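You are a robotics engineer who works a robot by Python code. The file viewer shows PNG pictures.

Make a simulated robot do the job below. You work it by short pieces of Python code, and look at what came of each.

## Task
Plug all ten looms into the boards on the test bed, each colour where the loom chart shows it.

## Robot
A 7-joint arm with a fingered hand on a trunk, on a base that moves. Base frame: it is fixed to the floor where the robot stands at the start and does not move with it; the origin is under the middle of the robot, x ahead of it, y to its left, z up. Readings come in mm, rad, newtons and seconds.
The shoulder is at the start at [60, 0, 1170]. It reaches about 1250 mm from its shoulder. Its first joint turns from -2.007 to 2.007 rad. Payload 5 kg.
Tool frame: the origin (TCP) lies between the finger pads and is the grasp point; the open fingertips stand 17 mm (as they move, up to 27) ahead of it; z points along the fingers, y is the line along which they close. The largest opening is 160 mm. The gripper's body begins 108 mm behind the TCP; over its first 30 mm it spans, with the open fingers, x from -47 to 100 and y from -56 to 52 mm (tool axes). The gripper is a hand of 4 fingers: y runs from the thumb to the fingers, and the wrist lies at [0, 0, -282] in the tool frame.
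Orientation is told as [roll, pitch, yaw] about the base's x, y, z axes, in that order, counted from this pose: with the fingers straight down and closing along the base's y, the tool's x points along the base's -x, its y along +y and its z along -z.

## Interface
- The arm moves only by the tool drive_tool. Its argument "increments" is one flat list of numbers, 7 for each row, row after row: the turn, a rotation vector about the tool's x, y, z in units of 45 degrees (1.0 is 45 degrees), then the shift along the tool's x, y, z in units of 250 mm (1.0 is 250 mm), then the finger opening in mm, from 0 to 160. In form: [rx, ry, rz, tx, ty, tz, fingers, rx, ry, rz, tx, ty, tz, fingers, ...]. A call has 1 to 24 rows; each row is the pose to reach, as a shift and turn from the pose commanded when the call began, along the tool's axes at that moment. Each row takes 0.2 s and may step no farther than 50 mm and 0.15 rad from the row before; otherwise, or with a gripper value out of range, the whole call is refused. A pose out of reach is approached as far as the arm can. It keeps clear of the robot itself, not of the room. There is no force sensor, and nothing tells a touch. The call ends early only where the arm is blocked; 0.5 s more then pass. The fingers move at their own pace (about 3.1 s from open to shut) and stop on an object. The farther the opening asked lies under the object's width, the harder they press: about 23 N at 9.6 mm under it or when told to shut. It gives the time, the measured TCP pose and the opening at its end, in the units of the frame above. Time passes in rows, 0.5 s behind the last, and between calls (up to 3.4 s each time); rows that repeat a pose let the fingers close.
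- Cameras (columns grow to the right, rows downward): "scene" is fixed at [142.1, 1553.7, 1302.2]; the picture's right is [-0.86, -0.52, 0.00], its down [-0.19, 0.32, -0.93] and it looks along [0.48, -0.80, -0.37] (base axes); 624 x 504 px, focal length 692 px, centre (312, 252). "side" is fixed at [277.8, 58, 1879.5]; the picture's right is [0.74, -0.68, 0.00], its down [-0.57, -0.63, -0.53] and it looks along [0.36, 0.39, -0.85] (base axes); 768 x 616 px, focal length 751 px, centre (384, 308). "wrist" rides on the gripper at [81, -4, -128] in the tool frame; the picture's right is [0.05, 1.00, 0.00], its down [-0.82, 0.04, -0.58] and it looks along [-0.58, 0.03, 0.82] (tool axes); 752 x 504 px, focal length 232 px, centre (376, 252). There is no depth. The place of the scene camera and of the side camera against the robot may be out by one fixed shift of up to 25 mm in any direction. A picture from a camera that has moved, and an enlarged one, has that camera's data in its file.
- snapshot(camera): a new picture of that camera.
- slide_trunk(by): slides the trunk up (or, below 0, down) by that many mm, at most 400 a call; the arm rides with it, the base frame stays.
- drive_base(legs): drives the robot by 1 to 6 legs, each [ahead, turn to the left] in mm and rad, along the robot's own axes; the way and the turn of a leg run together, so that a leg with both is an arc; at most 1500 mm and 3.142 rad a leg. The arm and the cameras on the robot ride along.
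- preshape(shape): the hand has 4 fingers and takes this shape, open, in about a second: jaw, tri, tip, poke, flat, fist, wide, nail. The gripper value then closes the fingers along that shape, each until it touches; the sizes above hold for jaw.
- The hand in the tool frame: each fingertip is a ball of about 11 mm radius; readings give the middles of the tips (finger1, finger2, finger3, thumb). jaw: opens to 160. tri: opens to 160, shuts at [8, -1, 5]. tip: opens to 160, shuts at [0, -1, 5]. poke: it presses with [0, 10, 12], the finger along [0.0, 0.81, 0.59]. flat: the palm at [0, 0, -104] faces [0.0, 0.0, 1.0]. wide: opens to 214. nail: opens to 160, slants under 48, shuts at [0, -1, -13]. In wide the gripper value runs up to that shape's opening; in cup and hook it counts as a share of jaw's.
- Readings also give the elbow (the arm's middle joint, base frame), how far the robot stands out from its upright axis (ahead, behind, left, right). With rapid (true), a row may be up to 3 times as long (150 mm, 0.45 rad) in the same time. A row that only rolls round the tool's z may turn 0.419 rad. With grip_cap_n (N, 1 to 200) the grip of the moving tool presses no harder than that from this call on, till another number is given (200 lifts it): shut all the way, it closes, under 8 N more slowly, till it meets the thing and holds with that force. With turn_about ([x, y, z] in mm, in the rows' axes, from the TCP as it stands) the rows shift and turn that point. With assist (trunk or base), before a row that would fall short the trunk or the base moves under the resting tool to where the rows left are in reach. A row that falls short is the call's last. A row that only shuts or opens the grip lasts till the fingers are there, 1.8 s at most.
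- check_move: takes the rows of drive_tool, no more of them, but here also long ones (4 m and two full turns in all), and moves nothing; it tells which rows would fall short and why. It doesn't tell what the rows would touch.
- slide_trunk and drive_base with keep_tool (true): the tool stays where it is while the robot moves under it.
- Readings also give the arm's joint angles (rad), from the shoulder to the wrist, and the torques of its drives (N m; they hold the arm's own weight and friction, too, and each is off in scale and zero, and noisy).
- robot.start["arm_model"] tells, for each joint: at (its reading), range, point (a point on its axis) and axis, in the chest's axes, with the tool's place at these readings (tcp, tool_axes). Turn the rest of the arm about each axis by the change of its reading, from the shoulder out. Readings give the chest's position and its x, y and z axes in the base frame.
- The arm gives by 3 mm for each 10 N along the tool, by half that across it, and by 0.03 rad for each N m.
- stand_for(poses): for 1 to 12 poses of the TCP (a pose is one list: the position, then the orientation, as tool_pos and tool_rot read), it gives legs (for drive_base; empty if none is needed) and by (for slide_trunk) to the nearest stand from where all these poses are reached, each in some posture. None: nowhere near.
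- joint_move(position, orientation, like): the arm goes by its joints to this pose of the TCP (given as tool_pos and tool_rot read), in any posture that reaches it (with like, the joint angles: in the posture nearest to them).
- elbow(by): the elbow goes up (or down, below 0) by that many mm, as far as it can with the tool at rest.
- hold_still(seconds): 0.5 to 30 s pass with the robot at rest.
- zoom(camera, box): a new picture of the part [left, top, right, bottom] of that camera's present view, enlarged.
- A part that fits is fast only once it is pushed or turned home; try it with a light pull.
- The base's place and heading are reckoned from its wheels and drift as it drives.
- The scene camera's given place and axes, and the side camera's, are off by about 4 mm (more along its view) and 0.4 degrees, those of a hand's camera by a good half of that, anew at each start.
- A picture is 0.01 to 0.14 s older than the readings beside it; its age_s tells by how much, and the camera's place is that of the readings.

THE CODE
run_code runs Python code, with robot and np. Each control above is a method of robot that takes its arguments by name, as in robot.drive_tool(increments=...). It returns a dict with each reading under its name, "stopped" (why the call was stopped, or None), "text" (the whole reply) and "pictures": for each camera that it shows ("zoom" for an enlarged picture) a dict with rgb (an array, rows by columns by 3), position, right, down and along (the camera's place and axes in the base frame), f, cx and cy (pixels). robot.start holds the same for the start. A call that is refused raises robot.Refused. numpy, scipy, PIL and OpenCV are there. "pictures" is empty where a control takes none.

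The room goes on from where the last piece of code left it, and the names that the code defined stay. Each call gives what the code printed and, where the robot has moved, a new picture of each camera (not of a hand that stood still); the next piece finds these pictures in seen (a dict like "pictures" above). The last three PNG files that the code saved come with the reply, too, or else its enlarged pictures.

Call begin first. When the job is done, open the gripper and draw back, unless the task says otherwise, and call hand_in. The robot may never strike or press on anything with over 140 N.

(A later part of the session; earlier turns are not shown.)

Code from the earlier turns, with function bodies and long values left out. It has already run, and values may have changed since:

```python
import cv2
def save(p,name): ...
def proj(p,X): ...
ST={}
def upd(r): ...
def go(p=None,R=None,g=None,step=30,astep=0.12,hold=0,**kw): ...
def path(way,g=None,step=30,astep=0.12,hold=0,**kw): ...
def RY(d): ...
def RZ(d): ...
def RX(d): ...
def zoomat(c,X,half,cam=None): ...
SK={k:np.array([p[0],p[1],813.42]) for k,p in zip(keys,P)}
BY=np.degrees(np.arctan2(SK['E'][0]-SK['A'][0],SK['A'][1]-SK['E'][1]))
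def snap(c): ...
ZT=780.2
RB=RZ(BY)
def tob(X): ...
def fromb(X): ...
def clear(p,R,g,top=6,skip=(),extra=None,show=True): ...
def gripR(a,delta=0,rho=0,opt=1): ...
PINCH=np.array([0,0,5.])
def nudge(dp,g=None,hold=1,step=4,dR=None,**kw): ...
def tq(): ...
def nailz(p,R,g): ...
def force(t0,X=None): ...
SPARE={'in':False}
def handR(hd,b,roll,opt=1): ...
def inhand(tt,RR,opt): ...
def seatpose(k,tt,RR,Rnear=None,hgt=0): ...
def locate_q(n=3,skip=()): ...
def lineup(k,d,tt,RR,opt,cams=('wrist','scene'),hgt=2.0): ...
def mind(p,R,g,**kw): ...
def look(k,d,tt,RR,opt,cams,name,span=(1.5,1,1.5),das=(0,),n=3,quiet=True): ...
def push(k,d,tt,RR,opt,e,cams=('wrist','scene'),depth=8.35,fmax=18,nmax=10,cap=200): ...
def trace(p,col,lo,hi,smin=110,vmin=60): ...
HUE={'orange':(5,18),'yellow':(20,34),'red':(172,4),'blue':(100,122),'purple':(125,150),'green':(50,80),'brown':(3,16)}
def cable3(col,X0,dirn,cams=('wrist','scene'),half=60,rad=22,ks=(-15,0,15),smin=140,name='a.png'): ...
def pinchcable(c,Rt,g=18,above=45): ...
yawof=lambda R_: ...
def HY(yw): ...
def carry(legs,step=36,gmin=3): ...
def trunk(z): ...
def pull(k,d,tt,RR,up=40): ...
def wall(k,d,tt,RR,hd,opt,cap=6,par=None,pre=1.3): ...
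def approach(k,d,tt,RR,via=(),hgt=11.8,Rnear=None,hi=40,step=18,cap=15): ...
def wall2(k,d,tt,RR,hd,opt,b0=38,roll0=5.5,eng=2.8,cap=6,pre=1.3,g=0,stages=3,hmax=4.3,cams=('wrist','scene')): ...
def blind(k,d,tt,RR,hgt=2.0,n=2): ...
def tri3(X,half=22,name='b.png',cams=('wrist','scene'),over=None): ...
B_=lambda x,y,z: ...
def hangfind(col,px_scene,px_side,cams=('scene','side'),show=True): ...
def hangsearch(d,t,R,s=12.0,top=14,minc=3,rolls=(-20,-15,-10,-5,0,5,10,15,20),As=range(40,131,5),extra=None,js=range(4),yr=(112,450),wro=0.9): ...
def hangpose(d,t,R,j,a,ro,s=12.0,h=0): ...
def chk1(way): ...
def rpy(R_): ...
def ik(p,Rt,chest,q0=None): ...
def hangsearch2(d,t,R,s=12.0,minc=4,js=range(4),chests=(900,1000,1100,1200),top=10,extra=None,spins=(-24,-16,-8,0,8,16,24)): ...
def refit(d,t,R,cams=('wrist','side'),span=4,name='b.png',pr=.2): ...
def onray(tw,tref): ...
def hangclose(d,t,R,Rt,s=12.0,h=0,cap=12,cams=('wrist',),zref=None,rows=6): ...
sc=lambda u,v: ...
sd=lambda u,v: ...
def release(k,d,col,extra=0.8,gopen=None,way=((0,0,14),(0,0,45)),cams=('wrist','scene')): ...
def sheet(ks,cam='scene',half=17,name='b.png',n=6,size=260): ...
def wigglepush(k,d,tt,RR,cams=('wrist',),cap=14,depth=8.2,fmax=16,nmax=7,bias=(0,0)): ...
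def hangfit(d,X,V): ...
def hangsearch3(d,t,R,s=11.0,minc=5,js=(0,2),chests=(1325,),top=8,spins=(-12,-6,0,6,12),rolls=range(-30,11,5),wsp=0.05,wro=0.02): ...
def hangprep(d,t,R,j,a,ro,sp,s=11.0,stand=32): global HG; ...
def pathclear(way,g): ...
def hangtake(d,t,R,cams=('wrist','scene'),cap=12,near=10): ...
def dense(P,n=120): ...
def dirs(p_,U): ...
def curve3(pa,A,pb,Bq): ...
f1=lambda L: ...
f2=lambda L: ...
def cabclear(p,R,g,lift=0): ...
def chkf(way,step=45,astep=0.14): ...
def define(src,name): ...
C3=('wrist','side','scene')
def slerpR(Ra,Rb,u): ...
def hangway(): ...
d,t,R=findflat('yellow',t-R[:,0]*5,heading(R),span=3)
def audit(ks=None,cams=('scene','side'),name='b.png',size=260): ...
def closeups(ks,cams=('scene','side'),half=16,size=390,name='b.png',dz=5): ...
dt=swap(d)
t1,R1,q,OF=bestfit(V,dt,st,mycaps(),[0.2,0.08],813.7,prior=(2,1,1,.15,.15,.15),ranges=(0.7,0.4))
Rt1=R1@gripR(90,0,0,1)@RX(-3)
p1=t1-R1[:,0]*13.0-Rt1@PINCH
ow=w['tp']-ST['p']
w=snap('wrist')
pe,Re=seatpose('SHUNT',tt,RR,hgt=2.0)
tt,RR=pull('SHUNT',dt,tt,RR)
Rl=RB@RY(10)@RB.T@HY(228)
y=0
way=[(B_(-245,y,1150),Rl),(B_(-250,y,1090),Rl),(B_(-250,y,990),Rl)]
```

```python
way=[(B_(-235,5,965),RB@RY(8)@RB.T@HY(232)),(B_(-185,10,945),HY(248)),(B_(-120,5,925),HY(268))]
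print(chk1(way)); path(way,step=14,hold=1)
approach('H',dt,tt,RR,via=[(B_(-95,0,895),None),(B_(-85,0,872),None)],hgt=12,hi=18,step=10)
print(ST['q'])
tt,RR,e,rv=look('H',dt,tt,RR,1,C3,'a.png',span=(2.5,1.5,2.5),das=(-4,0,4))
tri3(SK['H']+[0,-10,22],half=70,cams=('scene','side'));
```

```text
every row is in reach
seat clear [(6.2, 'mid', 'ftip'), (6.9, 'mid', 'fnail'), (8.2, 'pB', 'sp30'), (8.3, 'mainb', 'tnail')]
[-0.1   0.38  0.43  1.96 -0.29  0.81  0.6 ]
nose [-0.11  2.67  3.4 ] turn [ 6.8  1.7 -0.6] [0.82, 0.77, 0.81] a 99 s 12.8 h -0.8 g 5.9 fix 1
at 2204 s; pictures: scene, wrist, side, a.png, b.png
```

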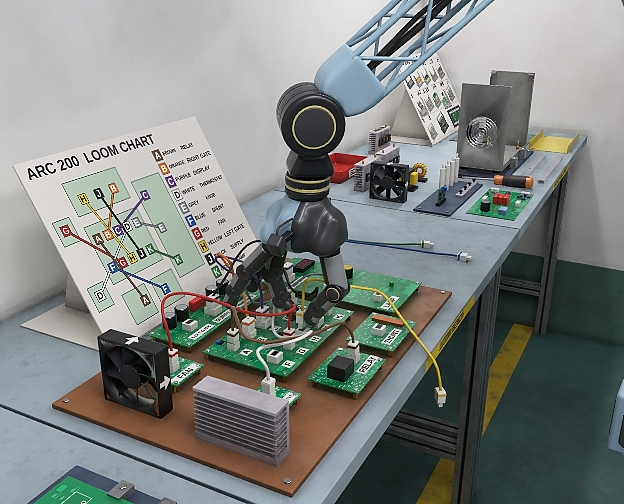

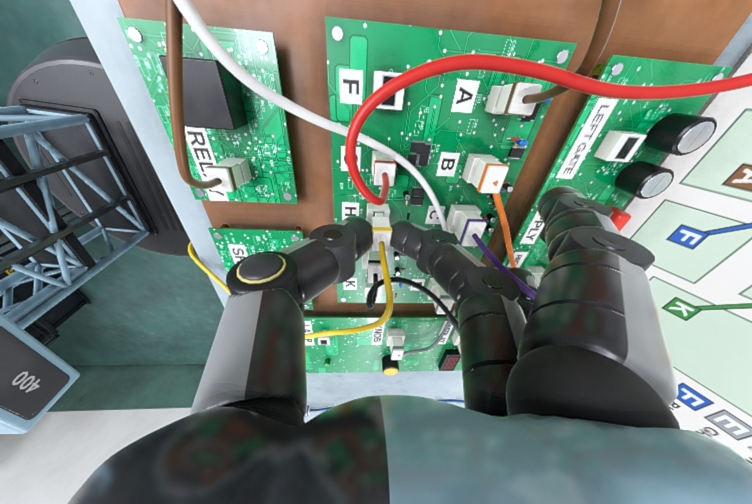

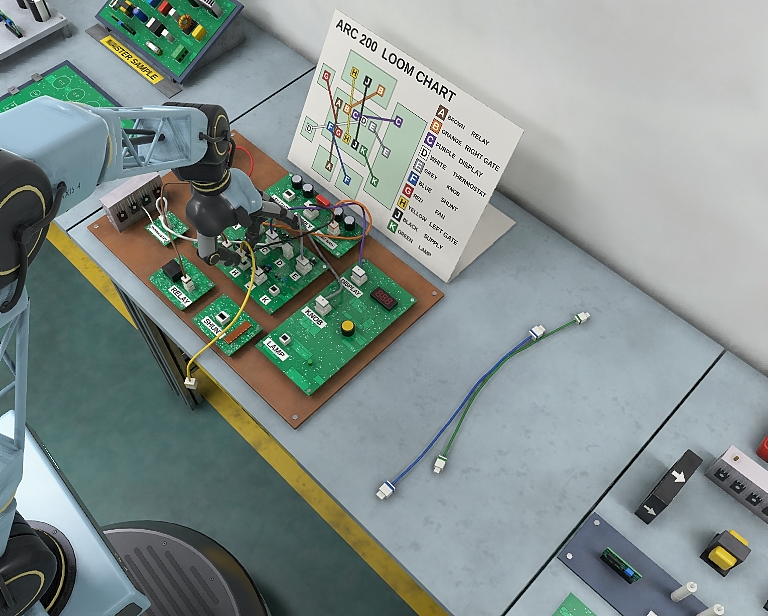

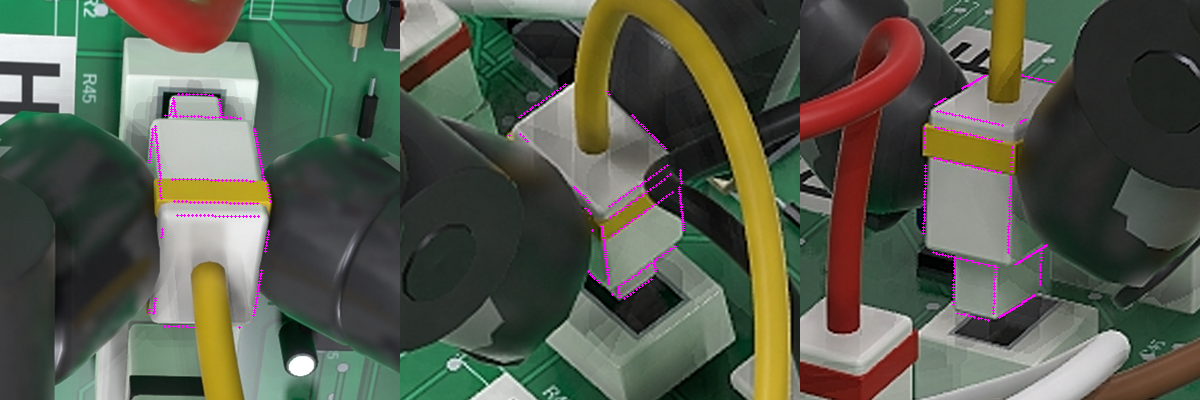

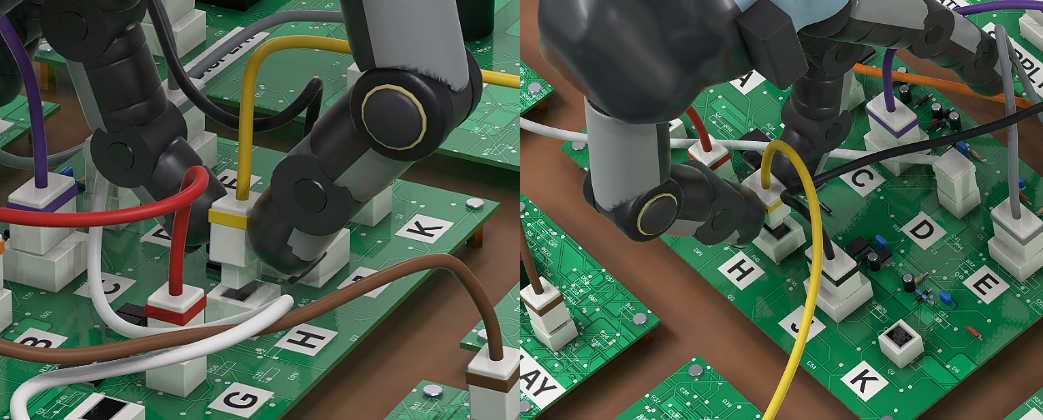

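```python
pe,Re=seatpose('H',tt,RR,hgt=-0.5); SPARE['in']=True; m=clear(pe,Re,7,skip=('sH',),top=5); assert m[0][0]>1
tt,RR,e=lineup('H',dt,tt,RR,1,cams=C3)
tt,RR,e=push('H',dt,tt,RR,1,e,cams=C3,cap=20,fmax=15,depth=8.25)
```

```text
[(6.6, 'mid', 'fnail'), (6.6, 'mid', 'ftip'), (6.6, 'pB', 'sp30'), (7.3, 'mainb', 'tnail'), (7.6, 'far', 'spn30')]
nose [0.02 3.55 3.52] turn [ 9.3  1.4 -0.7] [0.84, 0.78, 0.76] a 101 s 12.8 h -0.8 g 5.9 fix 1
nose [-0.13  0.76  1.93] turn [ 0.5  0.4 -0.2] [0.62, 0.78, 0.86] a 102 s 12.8 h -0.7 g 5.9 fix 2
nose [-0.38 -0.4   1.77] turn [ 0.9  0.2 -0.6] [0.6, 0.83, 0.85] a 102 s 12.9 h -0.8 g 5.9 fix 2
nose [ 0.16  0.35 -0.39] turn [ 1.2  0.8 -0.2] [0.61, 0.8, 0.74] a 103 s 12.7 h -0.8 g 5.6 fix 2
    F [-1.  0.  1.] cmd 3.0
nose [ 0.17  0.41 -1.68] turn [ 1.1  1.2 -0.7] [0.59, 0.87, 0.79] a 103 s 12.3 h -0.8 g 5.6 fix 2
    F [-1. -0.  3.] cmd 5.2
nose [ 0.18  0.15 -2.28] turn [ 1.   0.3 -0. ] [0.56, 0.85, 0.78] a 103 s 11.7 h -0.7 g 5.7 fix 2
    F [-0. -0.  5.] cmd 7.4
nose [ 0.08  0.03 -3.9 ] turn [0.3 0.9 0.1] [0.4, 0.77, 0.79] a 102 s 11.2 h -0.6 g 6.7 fix 2
    F [-1. -0.  7.] cmd 10.4
nose [-0.08  0.08 -6.7 ] turn [-0.6  1.4  0.3] [0.54, 0.79, 0.88] a 101 s 10.9 h -0.7 g 6.8 fix 1
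    F [-0. -0.  8.] cmd 13.4
nose [ 0.04  0.11 -8.36] turn [-0.4  0.7  0.1] [0.46, 0.73, 0.91] a 101 s 10.7 h -0.7 g 6.8 fix 1
    F [-0. -1. 10.] cmd 16.4
at 2218 s; pictures: scene, wrist, side, a.png, b.png
```

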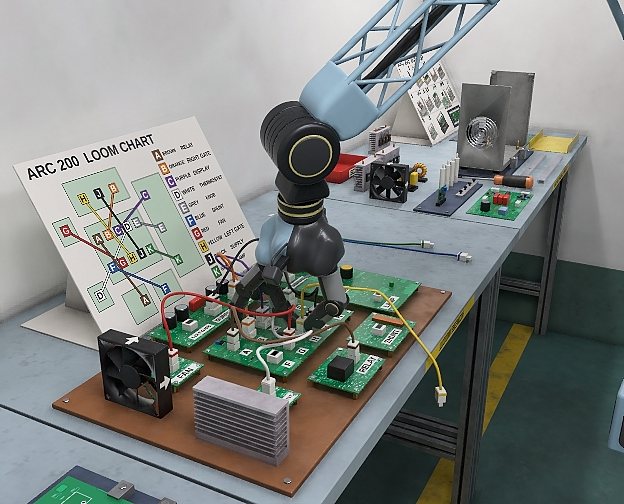

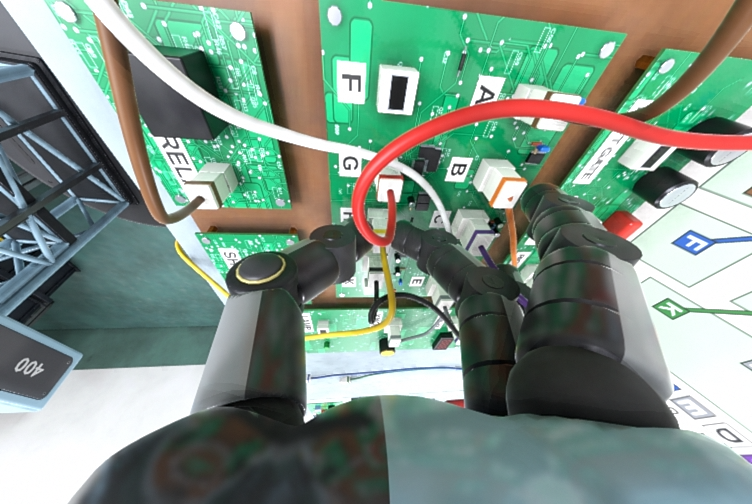

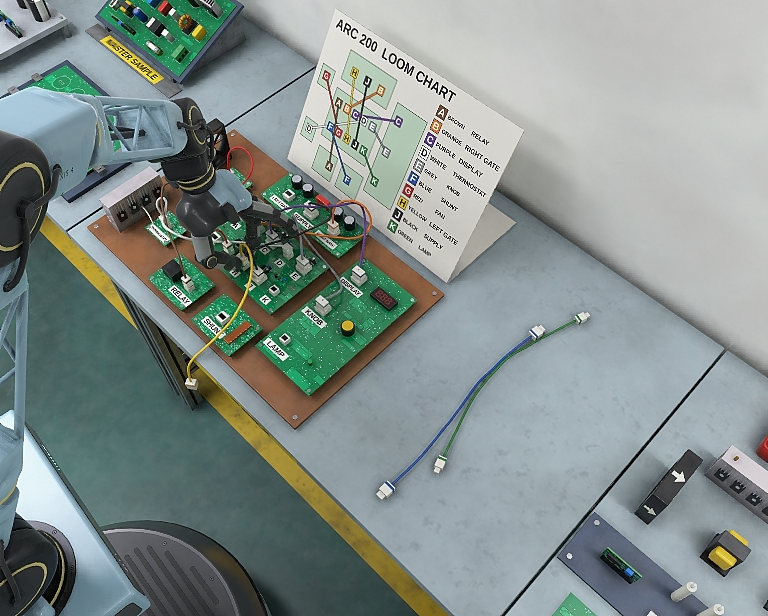

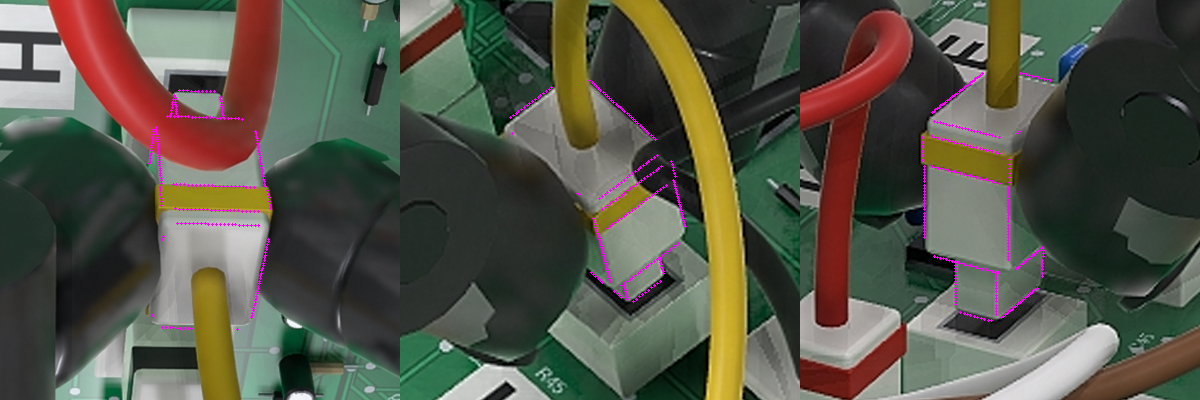

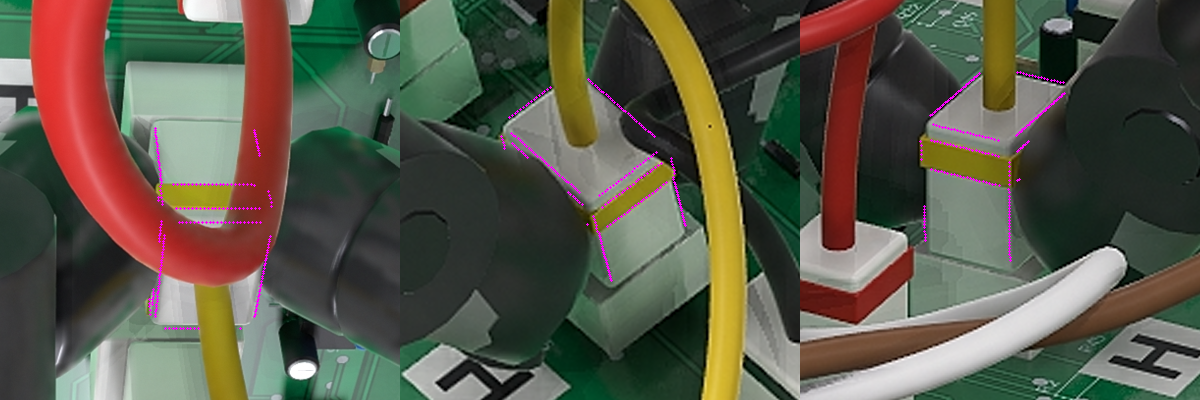

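```python
r=release('H',dt,'yellow',extra=1.0,gopen=dt['W']+6,way=((0,0,16),(0,0,32)),cams=('side','scene'))
V=[zoomat(c,SK['H']+[45,0,45],110) for c in ('scene','side')]
save(np.hstack([cv2.resize(p['rgb'],(780,628)) for p in V]),'b.png')
```

```text
press [-1.  0. 11.] unload [-0. -0.  4.]
H shoulder [ 0.12  0.05 -0.37] turn [-0.7 -0.7 -0.9] [0.85, 0.87]
at 2224 s; pictures: scene, wrist, side, a.png, b.png
```

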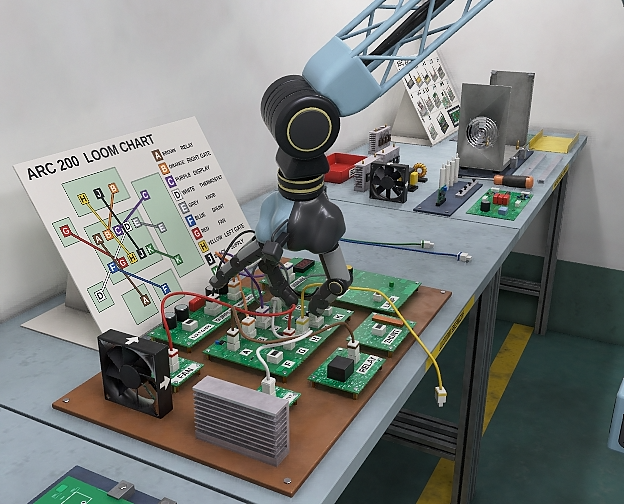

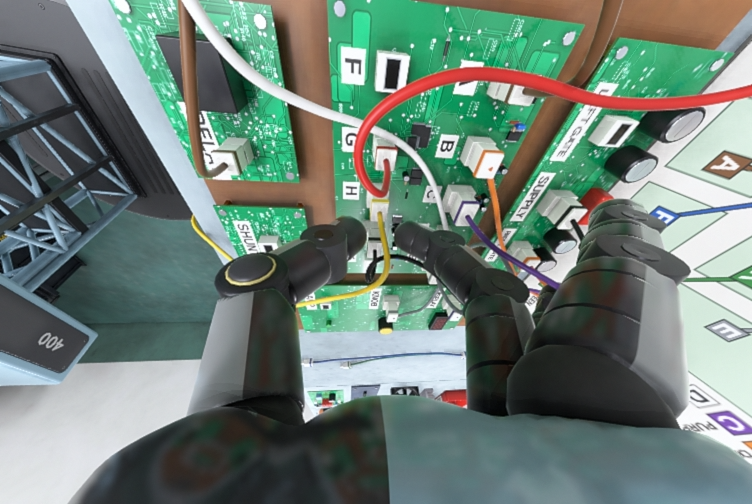

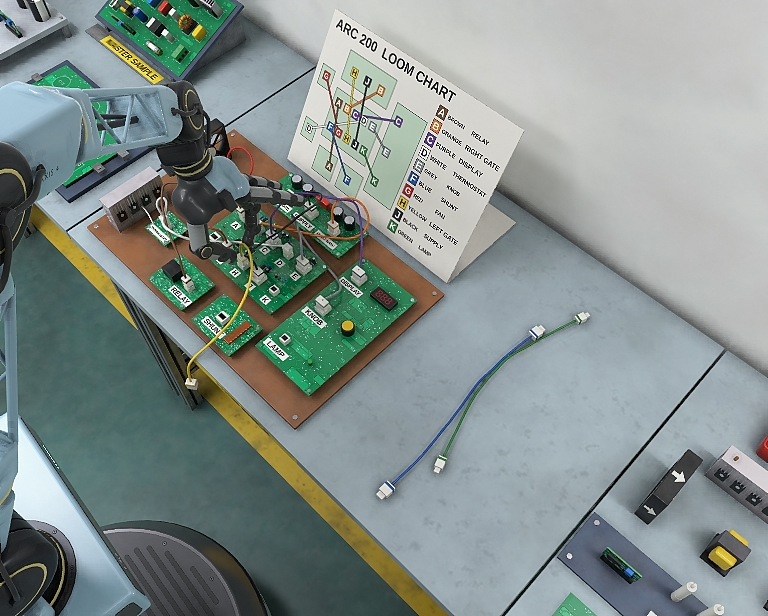

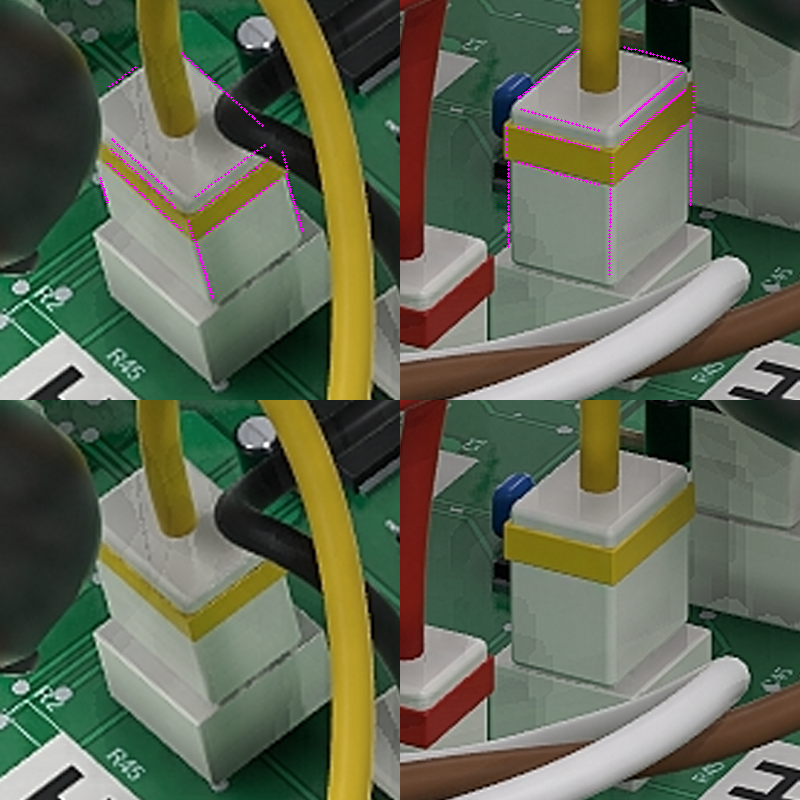

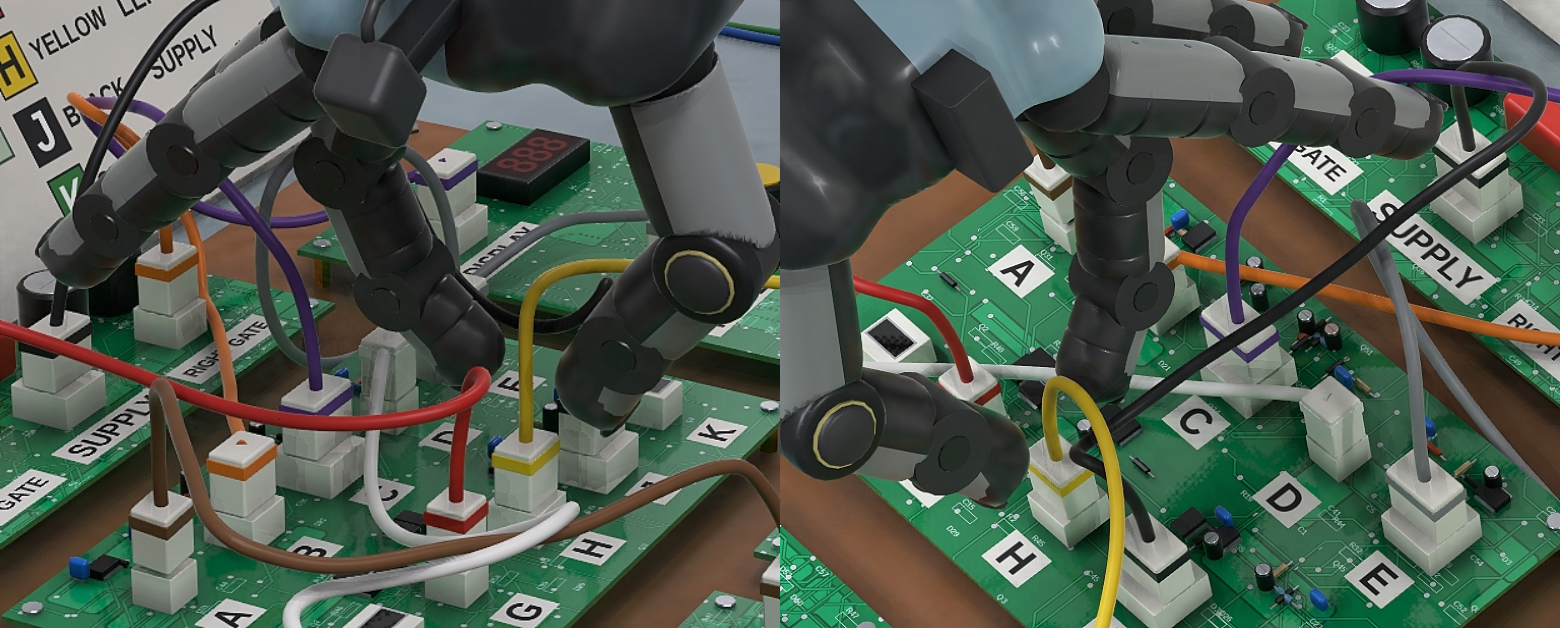

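```python
P0=ST['p'].copy(); path([(P0+RB@[-4,3,25],ST['R']),(P0+RB@[-15,5,70],ST['R']),(P0+RB@[-20,5,125],HY(274))],step=10,hold=3)
upd(robot.hold_still(seconds=2.0))
AU=audit(['H','C','B','J','G','E','RGATE','SUPPLY','DISPLAY','KNOB'],name=None)
X,V=hangfind('yellow',(441,397),(191,383)); t,R=hangfit(d,X,V); print(tob(t),R[:,0]@RB)
print('w'); o0=hangsearch3(d,t,R,js=(0,2),top=6,spins=(-15,-12,-6,0,6,12,15),wsp=0.03)
print('t'); o1=hangsearch3(d,t,R,js=(1,3),top=3)
```

```text
H        yellow  [-0.01  0.17 -0.38] [-0.4 -0.5 -0.4] [0.8, 0.78]
C        purple  [ 0.08  0.29 -0.24] [0.2 0.4 0.3] [0.83, 0.8]
B        orange  [-0.02  0.19 -0.3 ] [-0.1 -0.4  0.3] [0.99, 0.95]
J        black   [ 0.14  0.04 -0.27] [-0.2 -0.9 -0.7] [0.92, 0.81]
G        red     [ 0.01  0.05 -0.29] [ 0.2 -0.5  0.5] [0.77, 0.93]
E        grey    [ 0.09  0.09 -0.32] [ 0.1 -0.3  0.6] [0.76, 0.94]
RGATE    orange  [ 0.12  0.2  -0.28] [-0.2 -0.3 -0.3] [0.98, 0.88]
SUPPLY   black   [ 0.04 -0.01 -0.34] [ 0.1 -0.4  0.6] [0.75, 0.93]
DISPLAY  purple  [-0.26 -0.23 -0.32] [-0.1  0.3  0.9] [0.69, 0.91]
KNOB     grey    [-0.05  0.09 -0.32] [-0.  -0.3  0.4] [0.85, 0.92]
[-262.19  -68.06  717.6 ]
bed [-261.41  -70.96  710.1 ] heading 45 slant 89 roll 5 [0.8, 0.76]
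W axis at 130
[-261.41  -70.96  710.1 ] [ 0.01  0.01 -1.  ]
w
(44.8, 0, 'w', 120, -20, 15, 'yaw 385 tilt 34', (5.4, 'table', 'ttip')) [(1325, [-1.06, 1.46, -0.2, 2.36, 0.42, -0.98, -1.17])]
(49.2, 0, 'w', 120, -25, 15, 'yaw 385 tilt 37', (6.0, 'table', 'ttip')) [(1325, [-1.13, 1.46, -0.2, 2.33, 0.56, -0.89, -1.2])]
(49.8, 0, 'w', 115, -30, 15, 'yaw 385 tilt 36', (5.2, 'table', 'ttip')) [(1325, [-1.14, 1.42, -0.2, 2.28, 0.7, -0.71, -1.37])]
(52.3, 0, 'w', 120, -30, 12, 'yaw 388 tilt 40', (5.2, 'table', 'ttip')) [(1325, [-1.18, 1.47, -0.2, 2.3, 0.68, -0.85, -1.28])]
t
at 2229 s; pictures: scene, wrist, side, b.png, a.png
```

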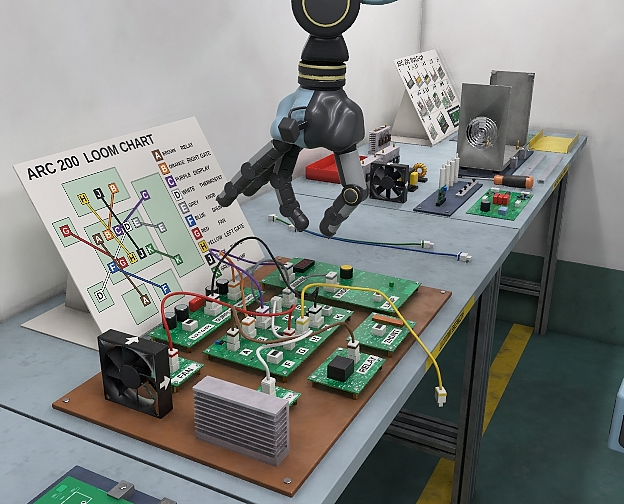

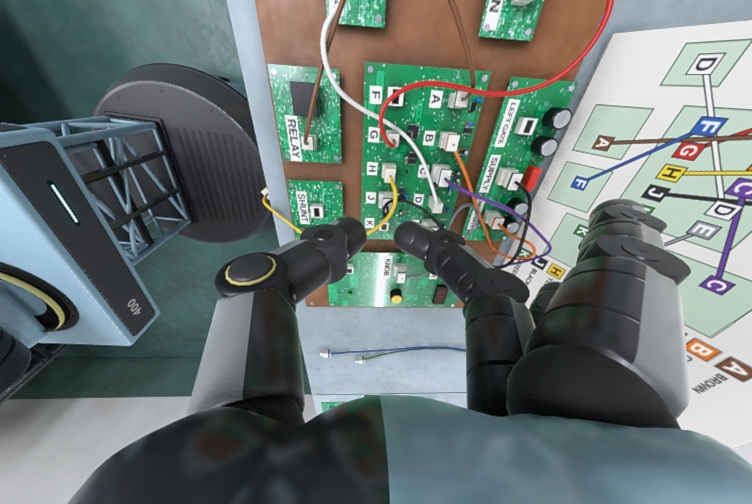

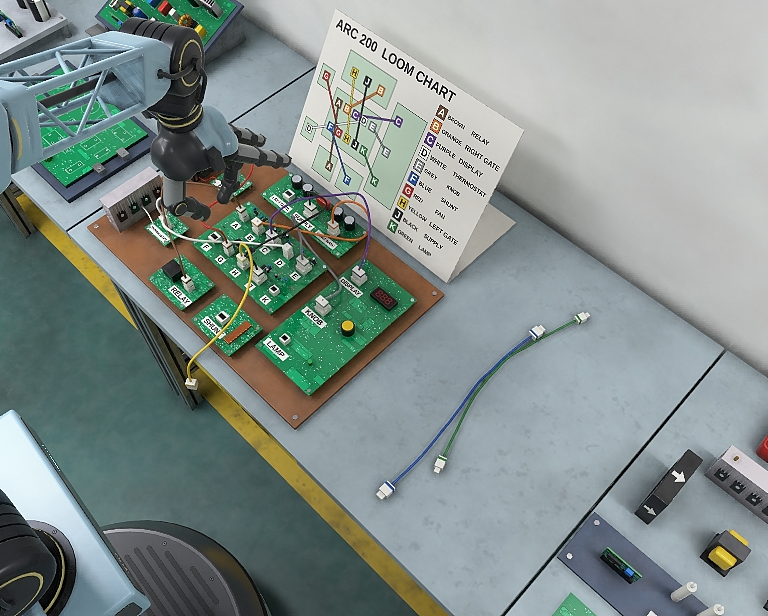

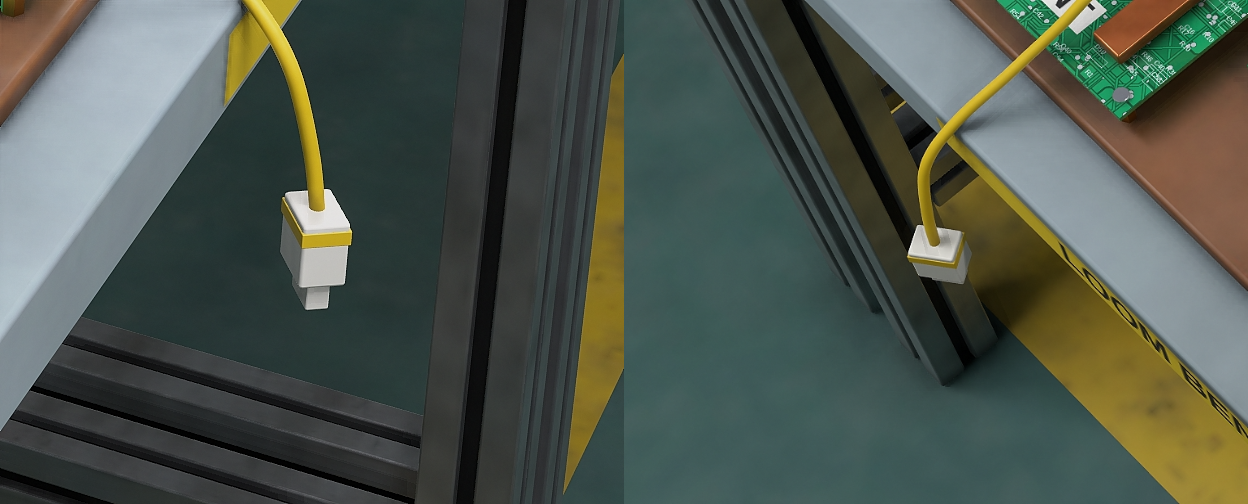

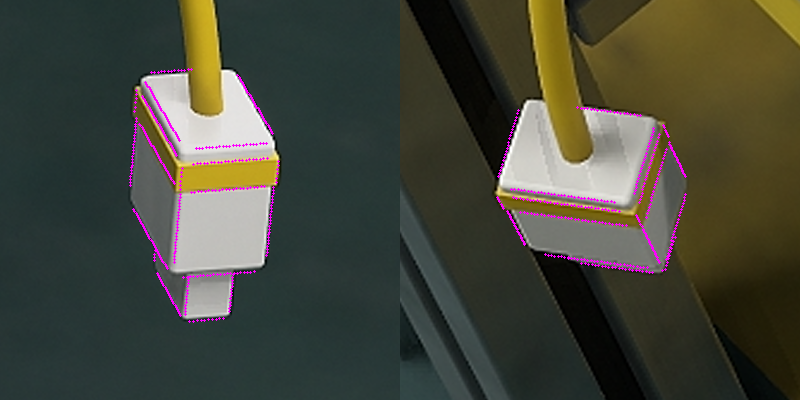

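```python
print(HUE)
Xc=cable3('yellow',B_(-225,-78,800),RB@np.array([-1,0,-0.6]),cams=('scene','side'),half=60,rad=22,ks=(-45,-30,-15,0,15,30),smin=120)
```

```text
{'orange': (5, 18), 'yellow': (20, 34), 'red': (172, 4), 'blue': (100, 122), 'purple': (125, 150), 'green': (50, 80), 'brown': (3, 16)}
[[-186.2  -88.5  822.7    1.7]
 [-198.   -84.5  813.3    1.7]
 [-210.1  -81.   804.3    1.9]
 [-222.2  -76.5  795.3    1.9]
 [-234.3  -72.   786.3    1.8]
 [-245.3  -95.5  775.6    2.8]]
at 2229 s; pictures: a.png
```

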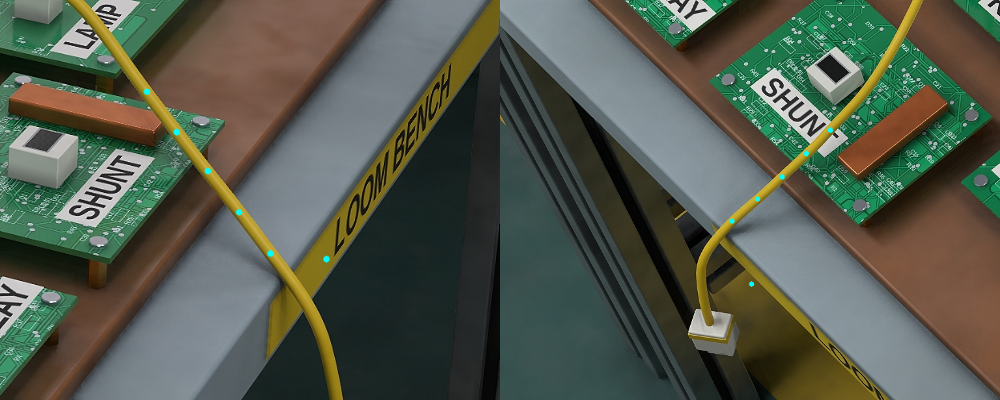

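```python
Rv=HY(184); SPARE['in']=False
carry([[(B_(-150,-90,985),230),(B_(-215,-125,940),184)]],step=30,gmin=0)
zt=ZT+4-nailz(np.array([0,0,0.]),Rv,8).min(); print(zt)
way=[(B_(-225,-125,850),Rv),(B_(-225,-122,zt),Rv),(B_(-225,-25,zt),Rv)]; print(chk1(way),pathclear(way[:2],8),[mind(B_(-225,y_,zt),Rv,8) for y_ in (-122,-90,-60,-25)])
assert chk1(way).startswith('every')
path(way[:2],g=8,step=12,hold=1); go(*way[2],step=7,hold=4); print(ST['q'])
```

```text
g 17.8 803.4112556370476
every row is in reach (4.2, 'table', 'tnail') [(4.2, 'table', 'tnail'), (4.2, 'table', 'tnail'), (4.2, 'table', 'tnail'), (4.2, 'table', 'tnail')]
[-0.16  0.2   0.39  2.32 -0.18  0.66  2.17]
at 2239 s; pictures: scene, wrist, side
```

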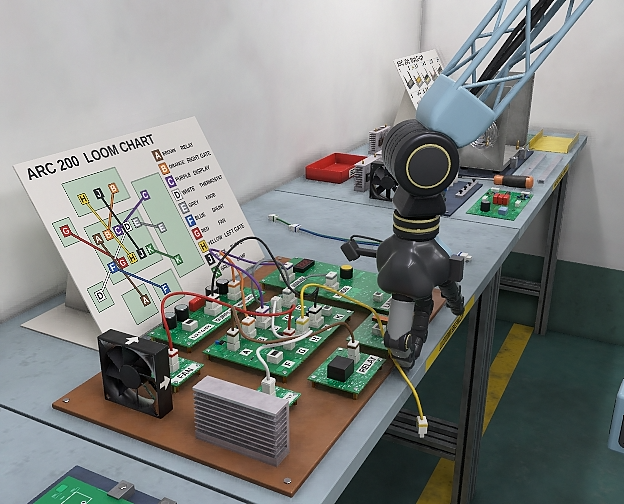

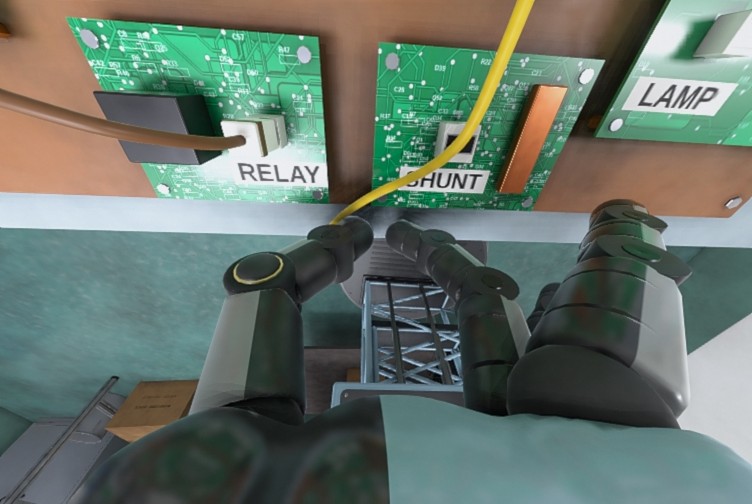

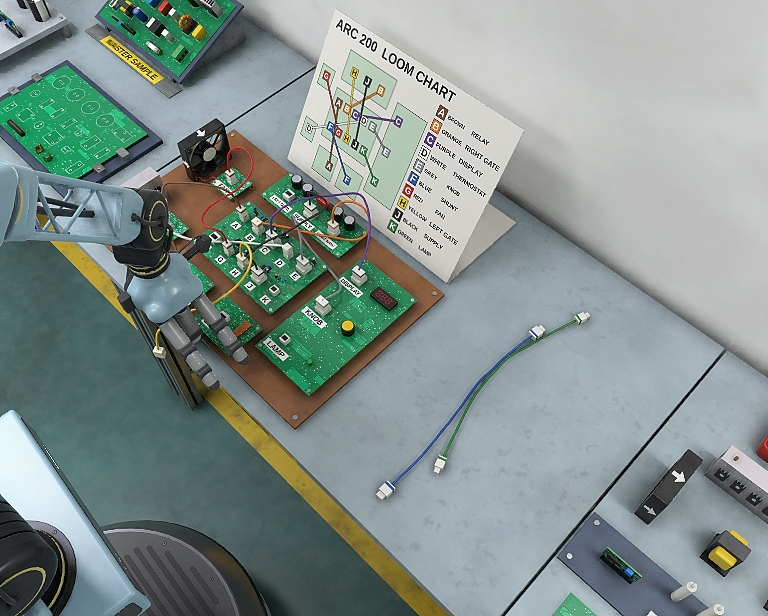

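```python
path([(B_(-228,-100,zt+3),Rv),(B_(-225,-135,850),Rv),(B_(-205,-150,910),Rv)],step=10,hold=2); upd(robot.hold_still(seconds=2.0))
def findyellow(col,z=(600,770),y=(-200,200)):
    """band of the hanging plug by colour in the scene and side pictures"""
    ps=[snap('scene'),snap('side')]; M=[cv2.dilate(trace(p,col,*HUE[col],smin=110).astype(np.uint8),np.ones((3,3),np.uint8)) for p in ps]
    G=np.stack(np.meshgrid(np.arange(-300,-244,2.),np.arange(y[0],y[1],2.),np.arange(z[0],z[1],2.)),-1).reshape(-1,3); X=fromb(G); ok=np.ones(len(X),bool)
    for p,m in zip(ps,M):
        u=proj(p,X).round().astype(int); ok&=(u[:,0]>=0)&(u[:,0]<m.shape[1])&(u[:,1]>=0)&(u[:,1]<m.shape[0]); u[~ok]=0; ok&=m[u[:,1],u[:,0]]>0
    P=G[ok]; lo=P[P[:,2]<P[:,2].min()+8].mean(0); print(len(P),lo); return fromb(lo)
try: print(tob(findyellow('yellow')))
except Exception as ex: print(ex)
```

```text
382 [-246.35  -42.    680.35]
[-246.35  -42.    680.35]
at 2245 s; pictures: scene, wrist, side
```

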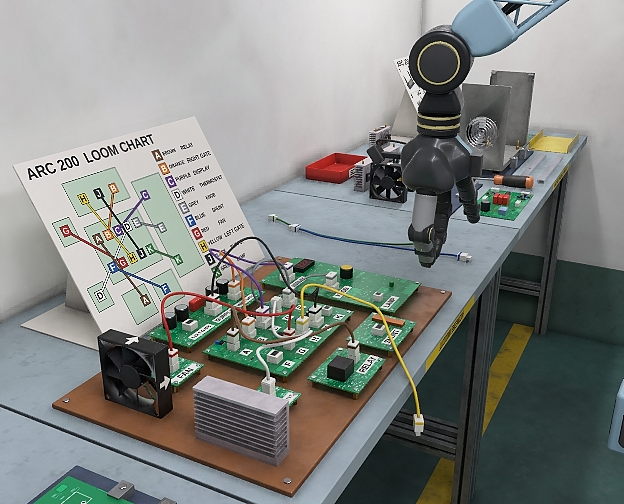

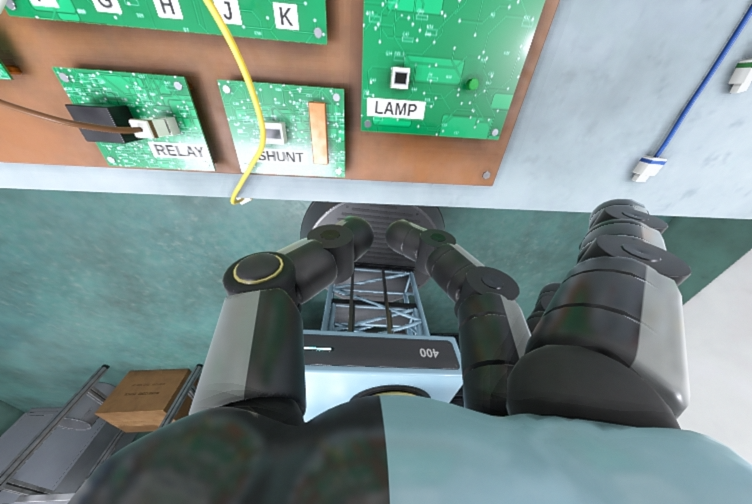

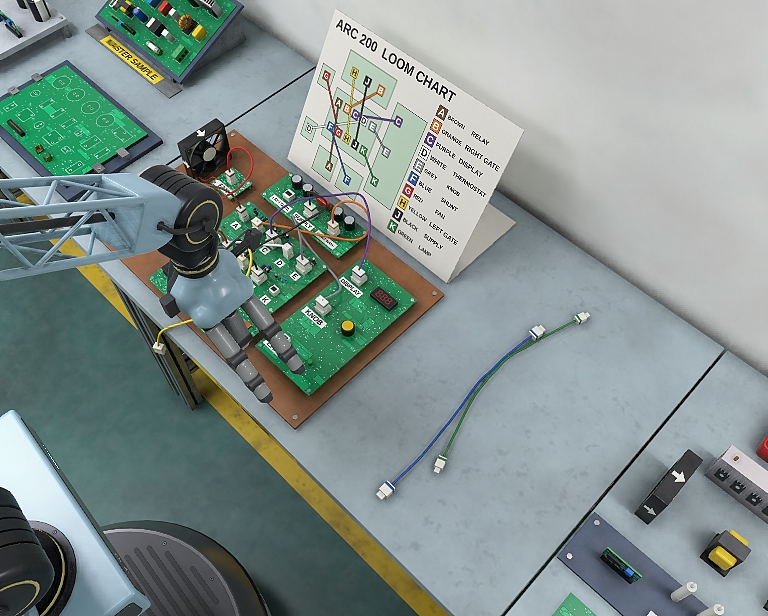

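```python
X,V=hangfind('yellow',(419,425),(160,348)); t,R=hangfit(d,X,V); print(tob(t),R[:,0]@RB)
print('w'); o0=hangsearch3(d,t,R,js=(0,2),top=6,spins=(-18,-12,-6,0,6,12,18),wsp=0.03,minc=4)
print('t'); o1=hangsearch3(d,t,R,js=(1,3),top=3)
```

```text
[-259.07   21.41  724.05]
bed [-259.07   20.49  717.13] heading -13 slant 89 roll -44 [0.65, 0.78]
W axis at 121
[-259.07   20.49  717.13] [ 0.01 -0.   -1.  ]
w
t
at 2245 s; pictures: b.png, a.png
```

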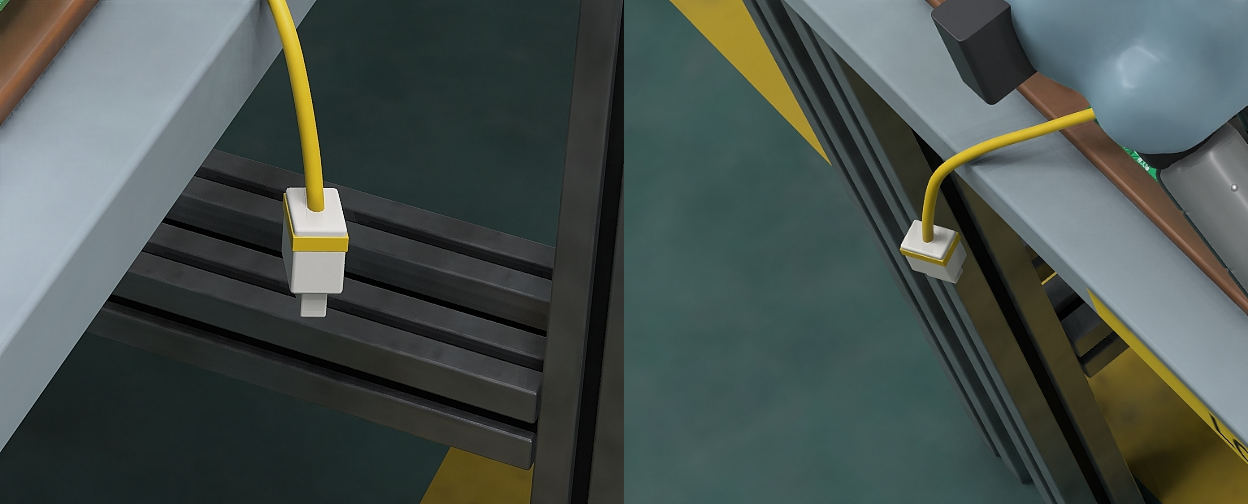

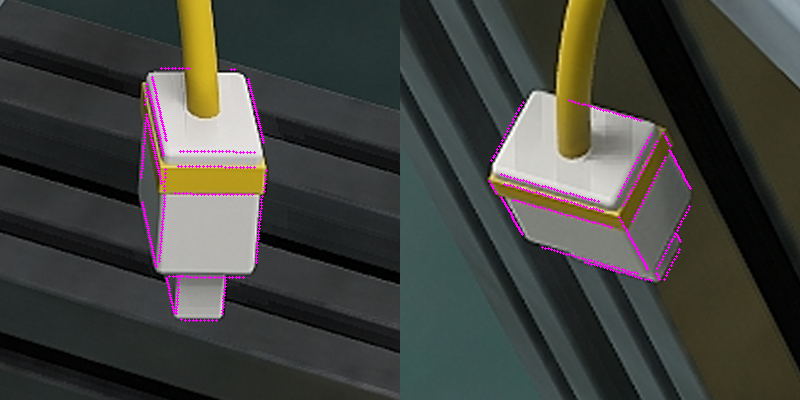

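```python
o0=hangsearch3(d,t,R,js=(0,2),top=10,spins=(-36,-30,-24,-18,18,24,30,36),rolls=range(-20,31,5),wsp=0.03,minc=4)
print(len(o0)); 
for o in o0[:10]: print(o[:8])
```

```text
0
at 2245 s; pictures: none, as the robot has not moved
```

```python
for yw in (150,165,184,200):
    for lean in (10,20,30,40):
        Rj=RZ(yw-(np.degrees(np.arctan2(R[1,1],R[0,1]))+90))@R
        best=None
        for j in (0,2):
            Rt=Rj@RX(90*j)@gripR(90-lean,0,0,1)@RX(-3)
            if abs(yawof(Rt)-yw)<30: p=t-R[:,0]*11-Rt@PINCH; SPARE['in']=False; m1=mind(p,Rt,d['W']+12); SPARE['in']=True; m2=mind(p,Rt,d['W']-4); print(yw,lean,round(yawof(Rt)),m1,m2)
```

```text
150 10 150 (-21.8, 'table', 'tmid') (-18.4, 'table', 'tmid')
150 20 150 (-20.2, 'table', 'tprox') (-17.0, 'table', 'tprox')
150 30 150 (-14.7, 'table', 'tprox') (-10.0, 'table', 'tprox')
150 40 150 (-9.7, 'table', 'tj') (-5.1, 'table', 'tj')
165 10 165 (-12.6, 'table', 'tprox') (-10.0, 'table', 'tprox')
165 20 165 (-5.5, 'table', 'tj') (-2.8, 'table', 'tj')
165 30 165 (-2.3, 'table', 'tj') (0.4, 'table', 'tj')
165 40 165 (0.6, 'table', 'tj') (3.3, 'table', 'ttip')
184 10 184 (-19.5, 'table', 'sp30') (-20.5, 'table', 'sp30')
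184 20 184 (-13.7, 'table', 'sp30') (-18.4, 'table', 'sp30')
184 30 184 (-7.2, 'table', 'sp30') (-17.8, 'table', 'sp30')
184 40 184 (-0.4, 'table', 'sp30') (-14.0, 'table', 'sp30')
200 10 200 (-30.0, 'table', 'sp30') (-29.9, 'table', 'sp30')
200 20 200 (-26.2, 'table', 'sp30') (-29.5, 'table', 'sp30')
200 30 200 (-23.4, 'table', 'sp30') (-29.6, 'table', 'sp30')
200 40 200 (-21.9, 'table', 'sp30') (-30.0, 'table', 'sp30')
at 2245 s; pictures: none, as the robot has not moved
```

```python
go(B_(-170,-190,950),HY(184),step=20)
Xc=cable3('yellow',B_(-200,-25,810),RB@np.array([-0.7,0.55,-0.45]),cams=('scene','wrist','side'),half=70,rad=22,ks=(-60,-45,-30,-15,0,15,30,45),smin=120)
```

```text
[[-161.2  -61.2  838.4    1.7]
 [-172.1  -54.5  830.3    1.7]
 [-181.5  -45.9  822.2    1.8]
 [-190.7  -36.7  814.5    1.8]
 [-200.5  -27.8  807.3    1.6]
 [-210.3  -18.2  801.     1.9]
 [-220.3   -9.   794.7    1.7]
 [-230.4    0.2  788.4    1.6]]
at 2247 s; pictures: scene, wrist, side, a.png
```

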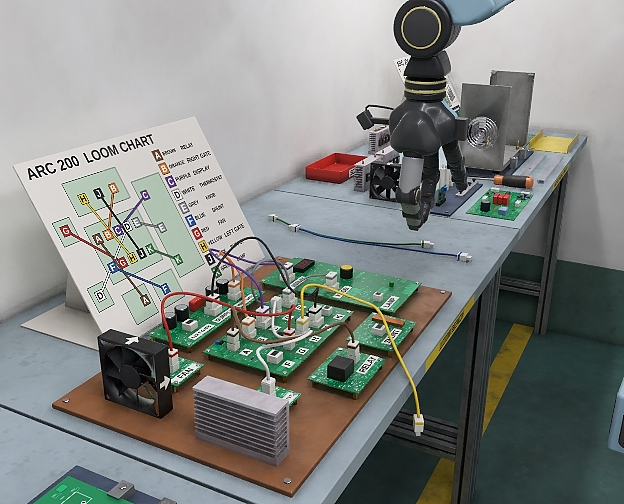

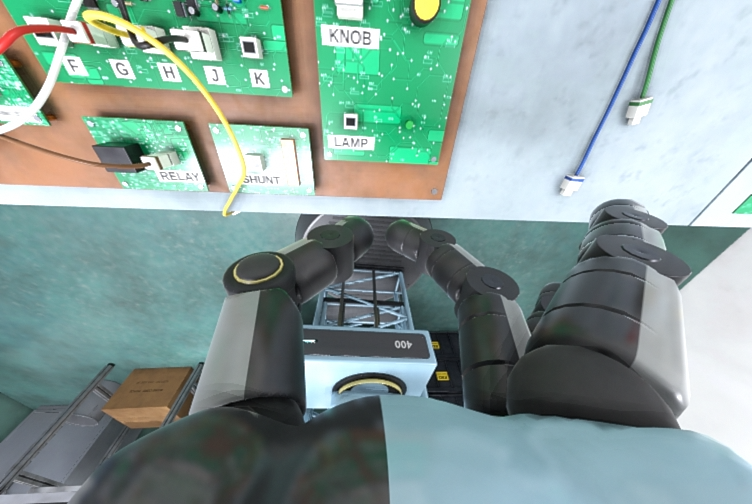

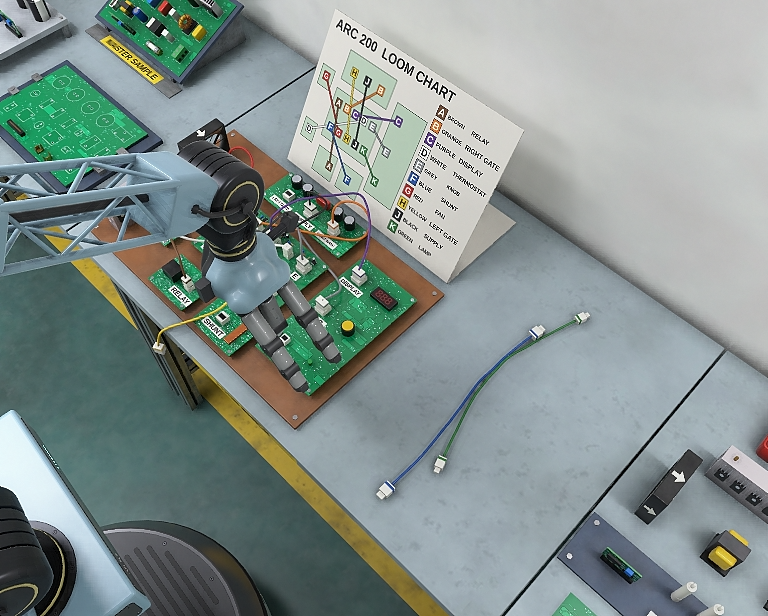

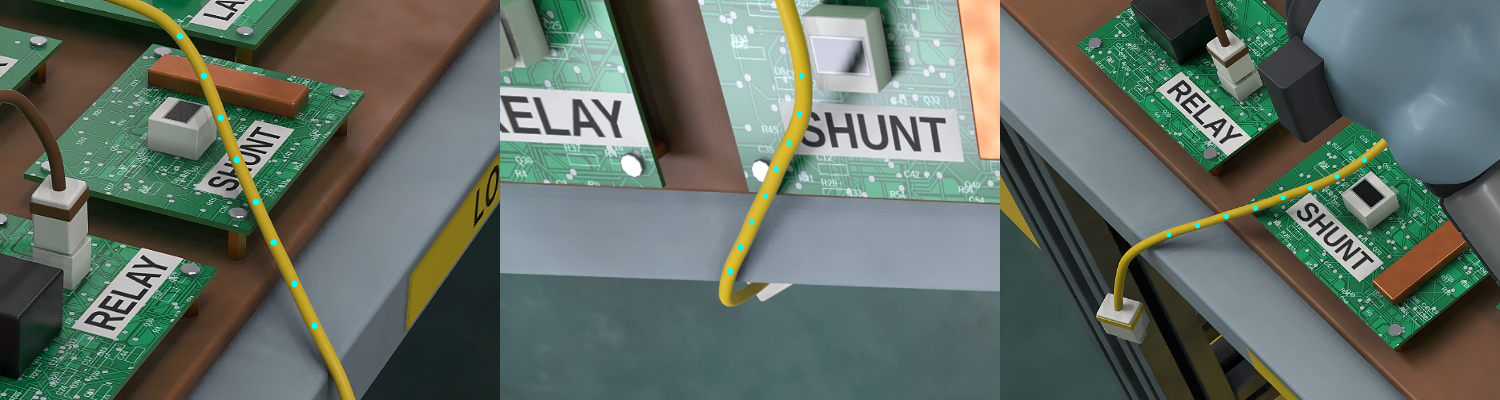

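```python
c=B_(-166,-58,835); Rt=handR(150+BY,0,2,1)
go(c+[0,0,85]-Rt@PINCH,Rt,g=22,step=20)
pinchcable(c,Rt,g=22,above=45); print(ST['r']['grip_width'])
way=[(B_(-185,-40,845)-HY(165)@PINCH,HY(165)),(B_(-203,-12,848)-HY(180)@PINCH,HY(180)),(B_(-208,-2,848)-HY(184)@PINCH,HY(184))]; print(chk1(way),pathclear(way,2))
t0=tq(); path(way,step=6,astep=0.08,hold=5); print((force(t0)@RB).round(1))
AU=audit(['H'],name='a.png')
```

```text
[(12.1, 'sSHUNT', 'fnail'), (13.4, 'sSHUNT', 'ftip'), (14.3, 'sSHUNT', 'ttip')]
0.1
every row is in reach (13.8, 'sSHUNT', 'fnail')
[-0.3 -0.4  3.2]
H        yellow  [ 0.03  0.18 -0.37] [-0.4 -0.7 -0.4] [0.82, 0.76]
at 2258 s; pictures: scene, wrist, side, a.png
```

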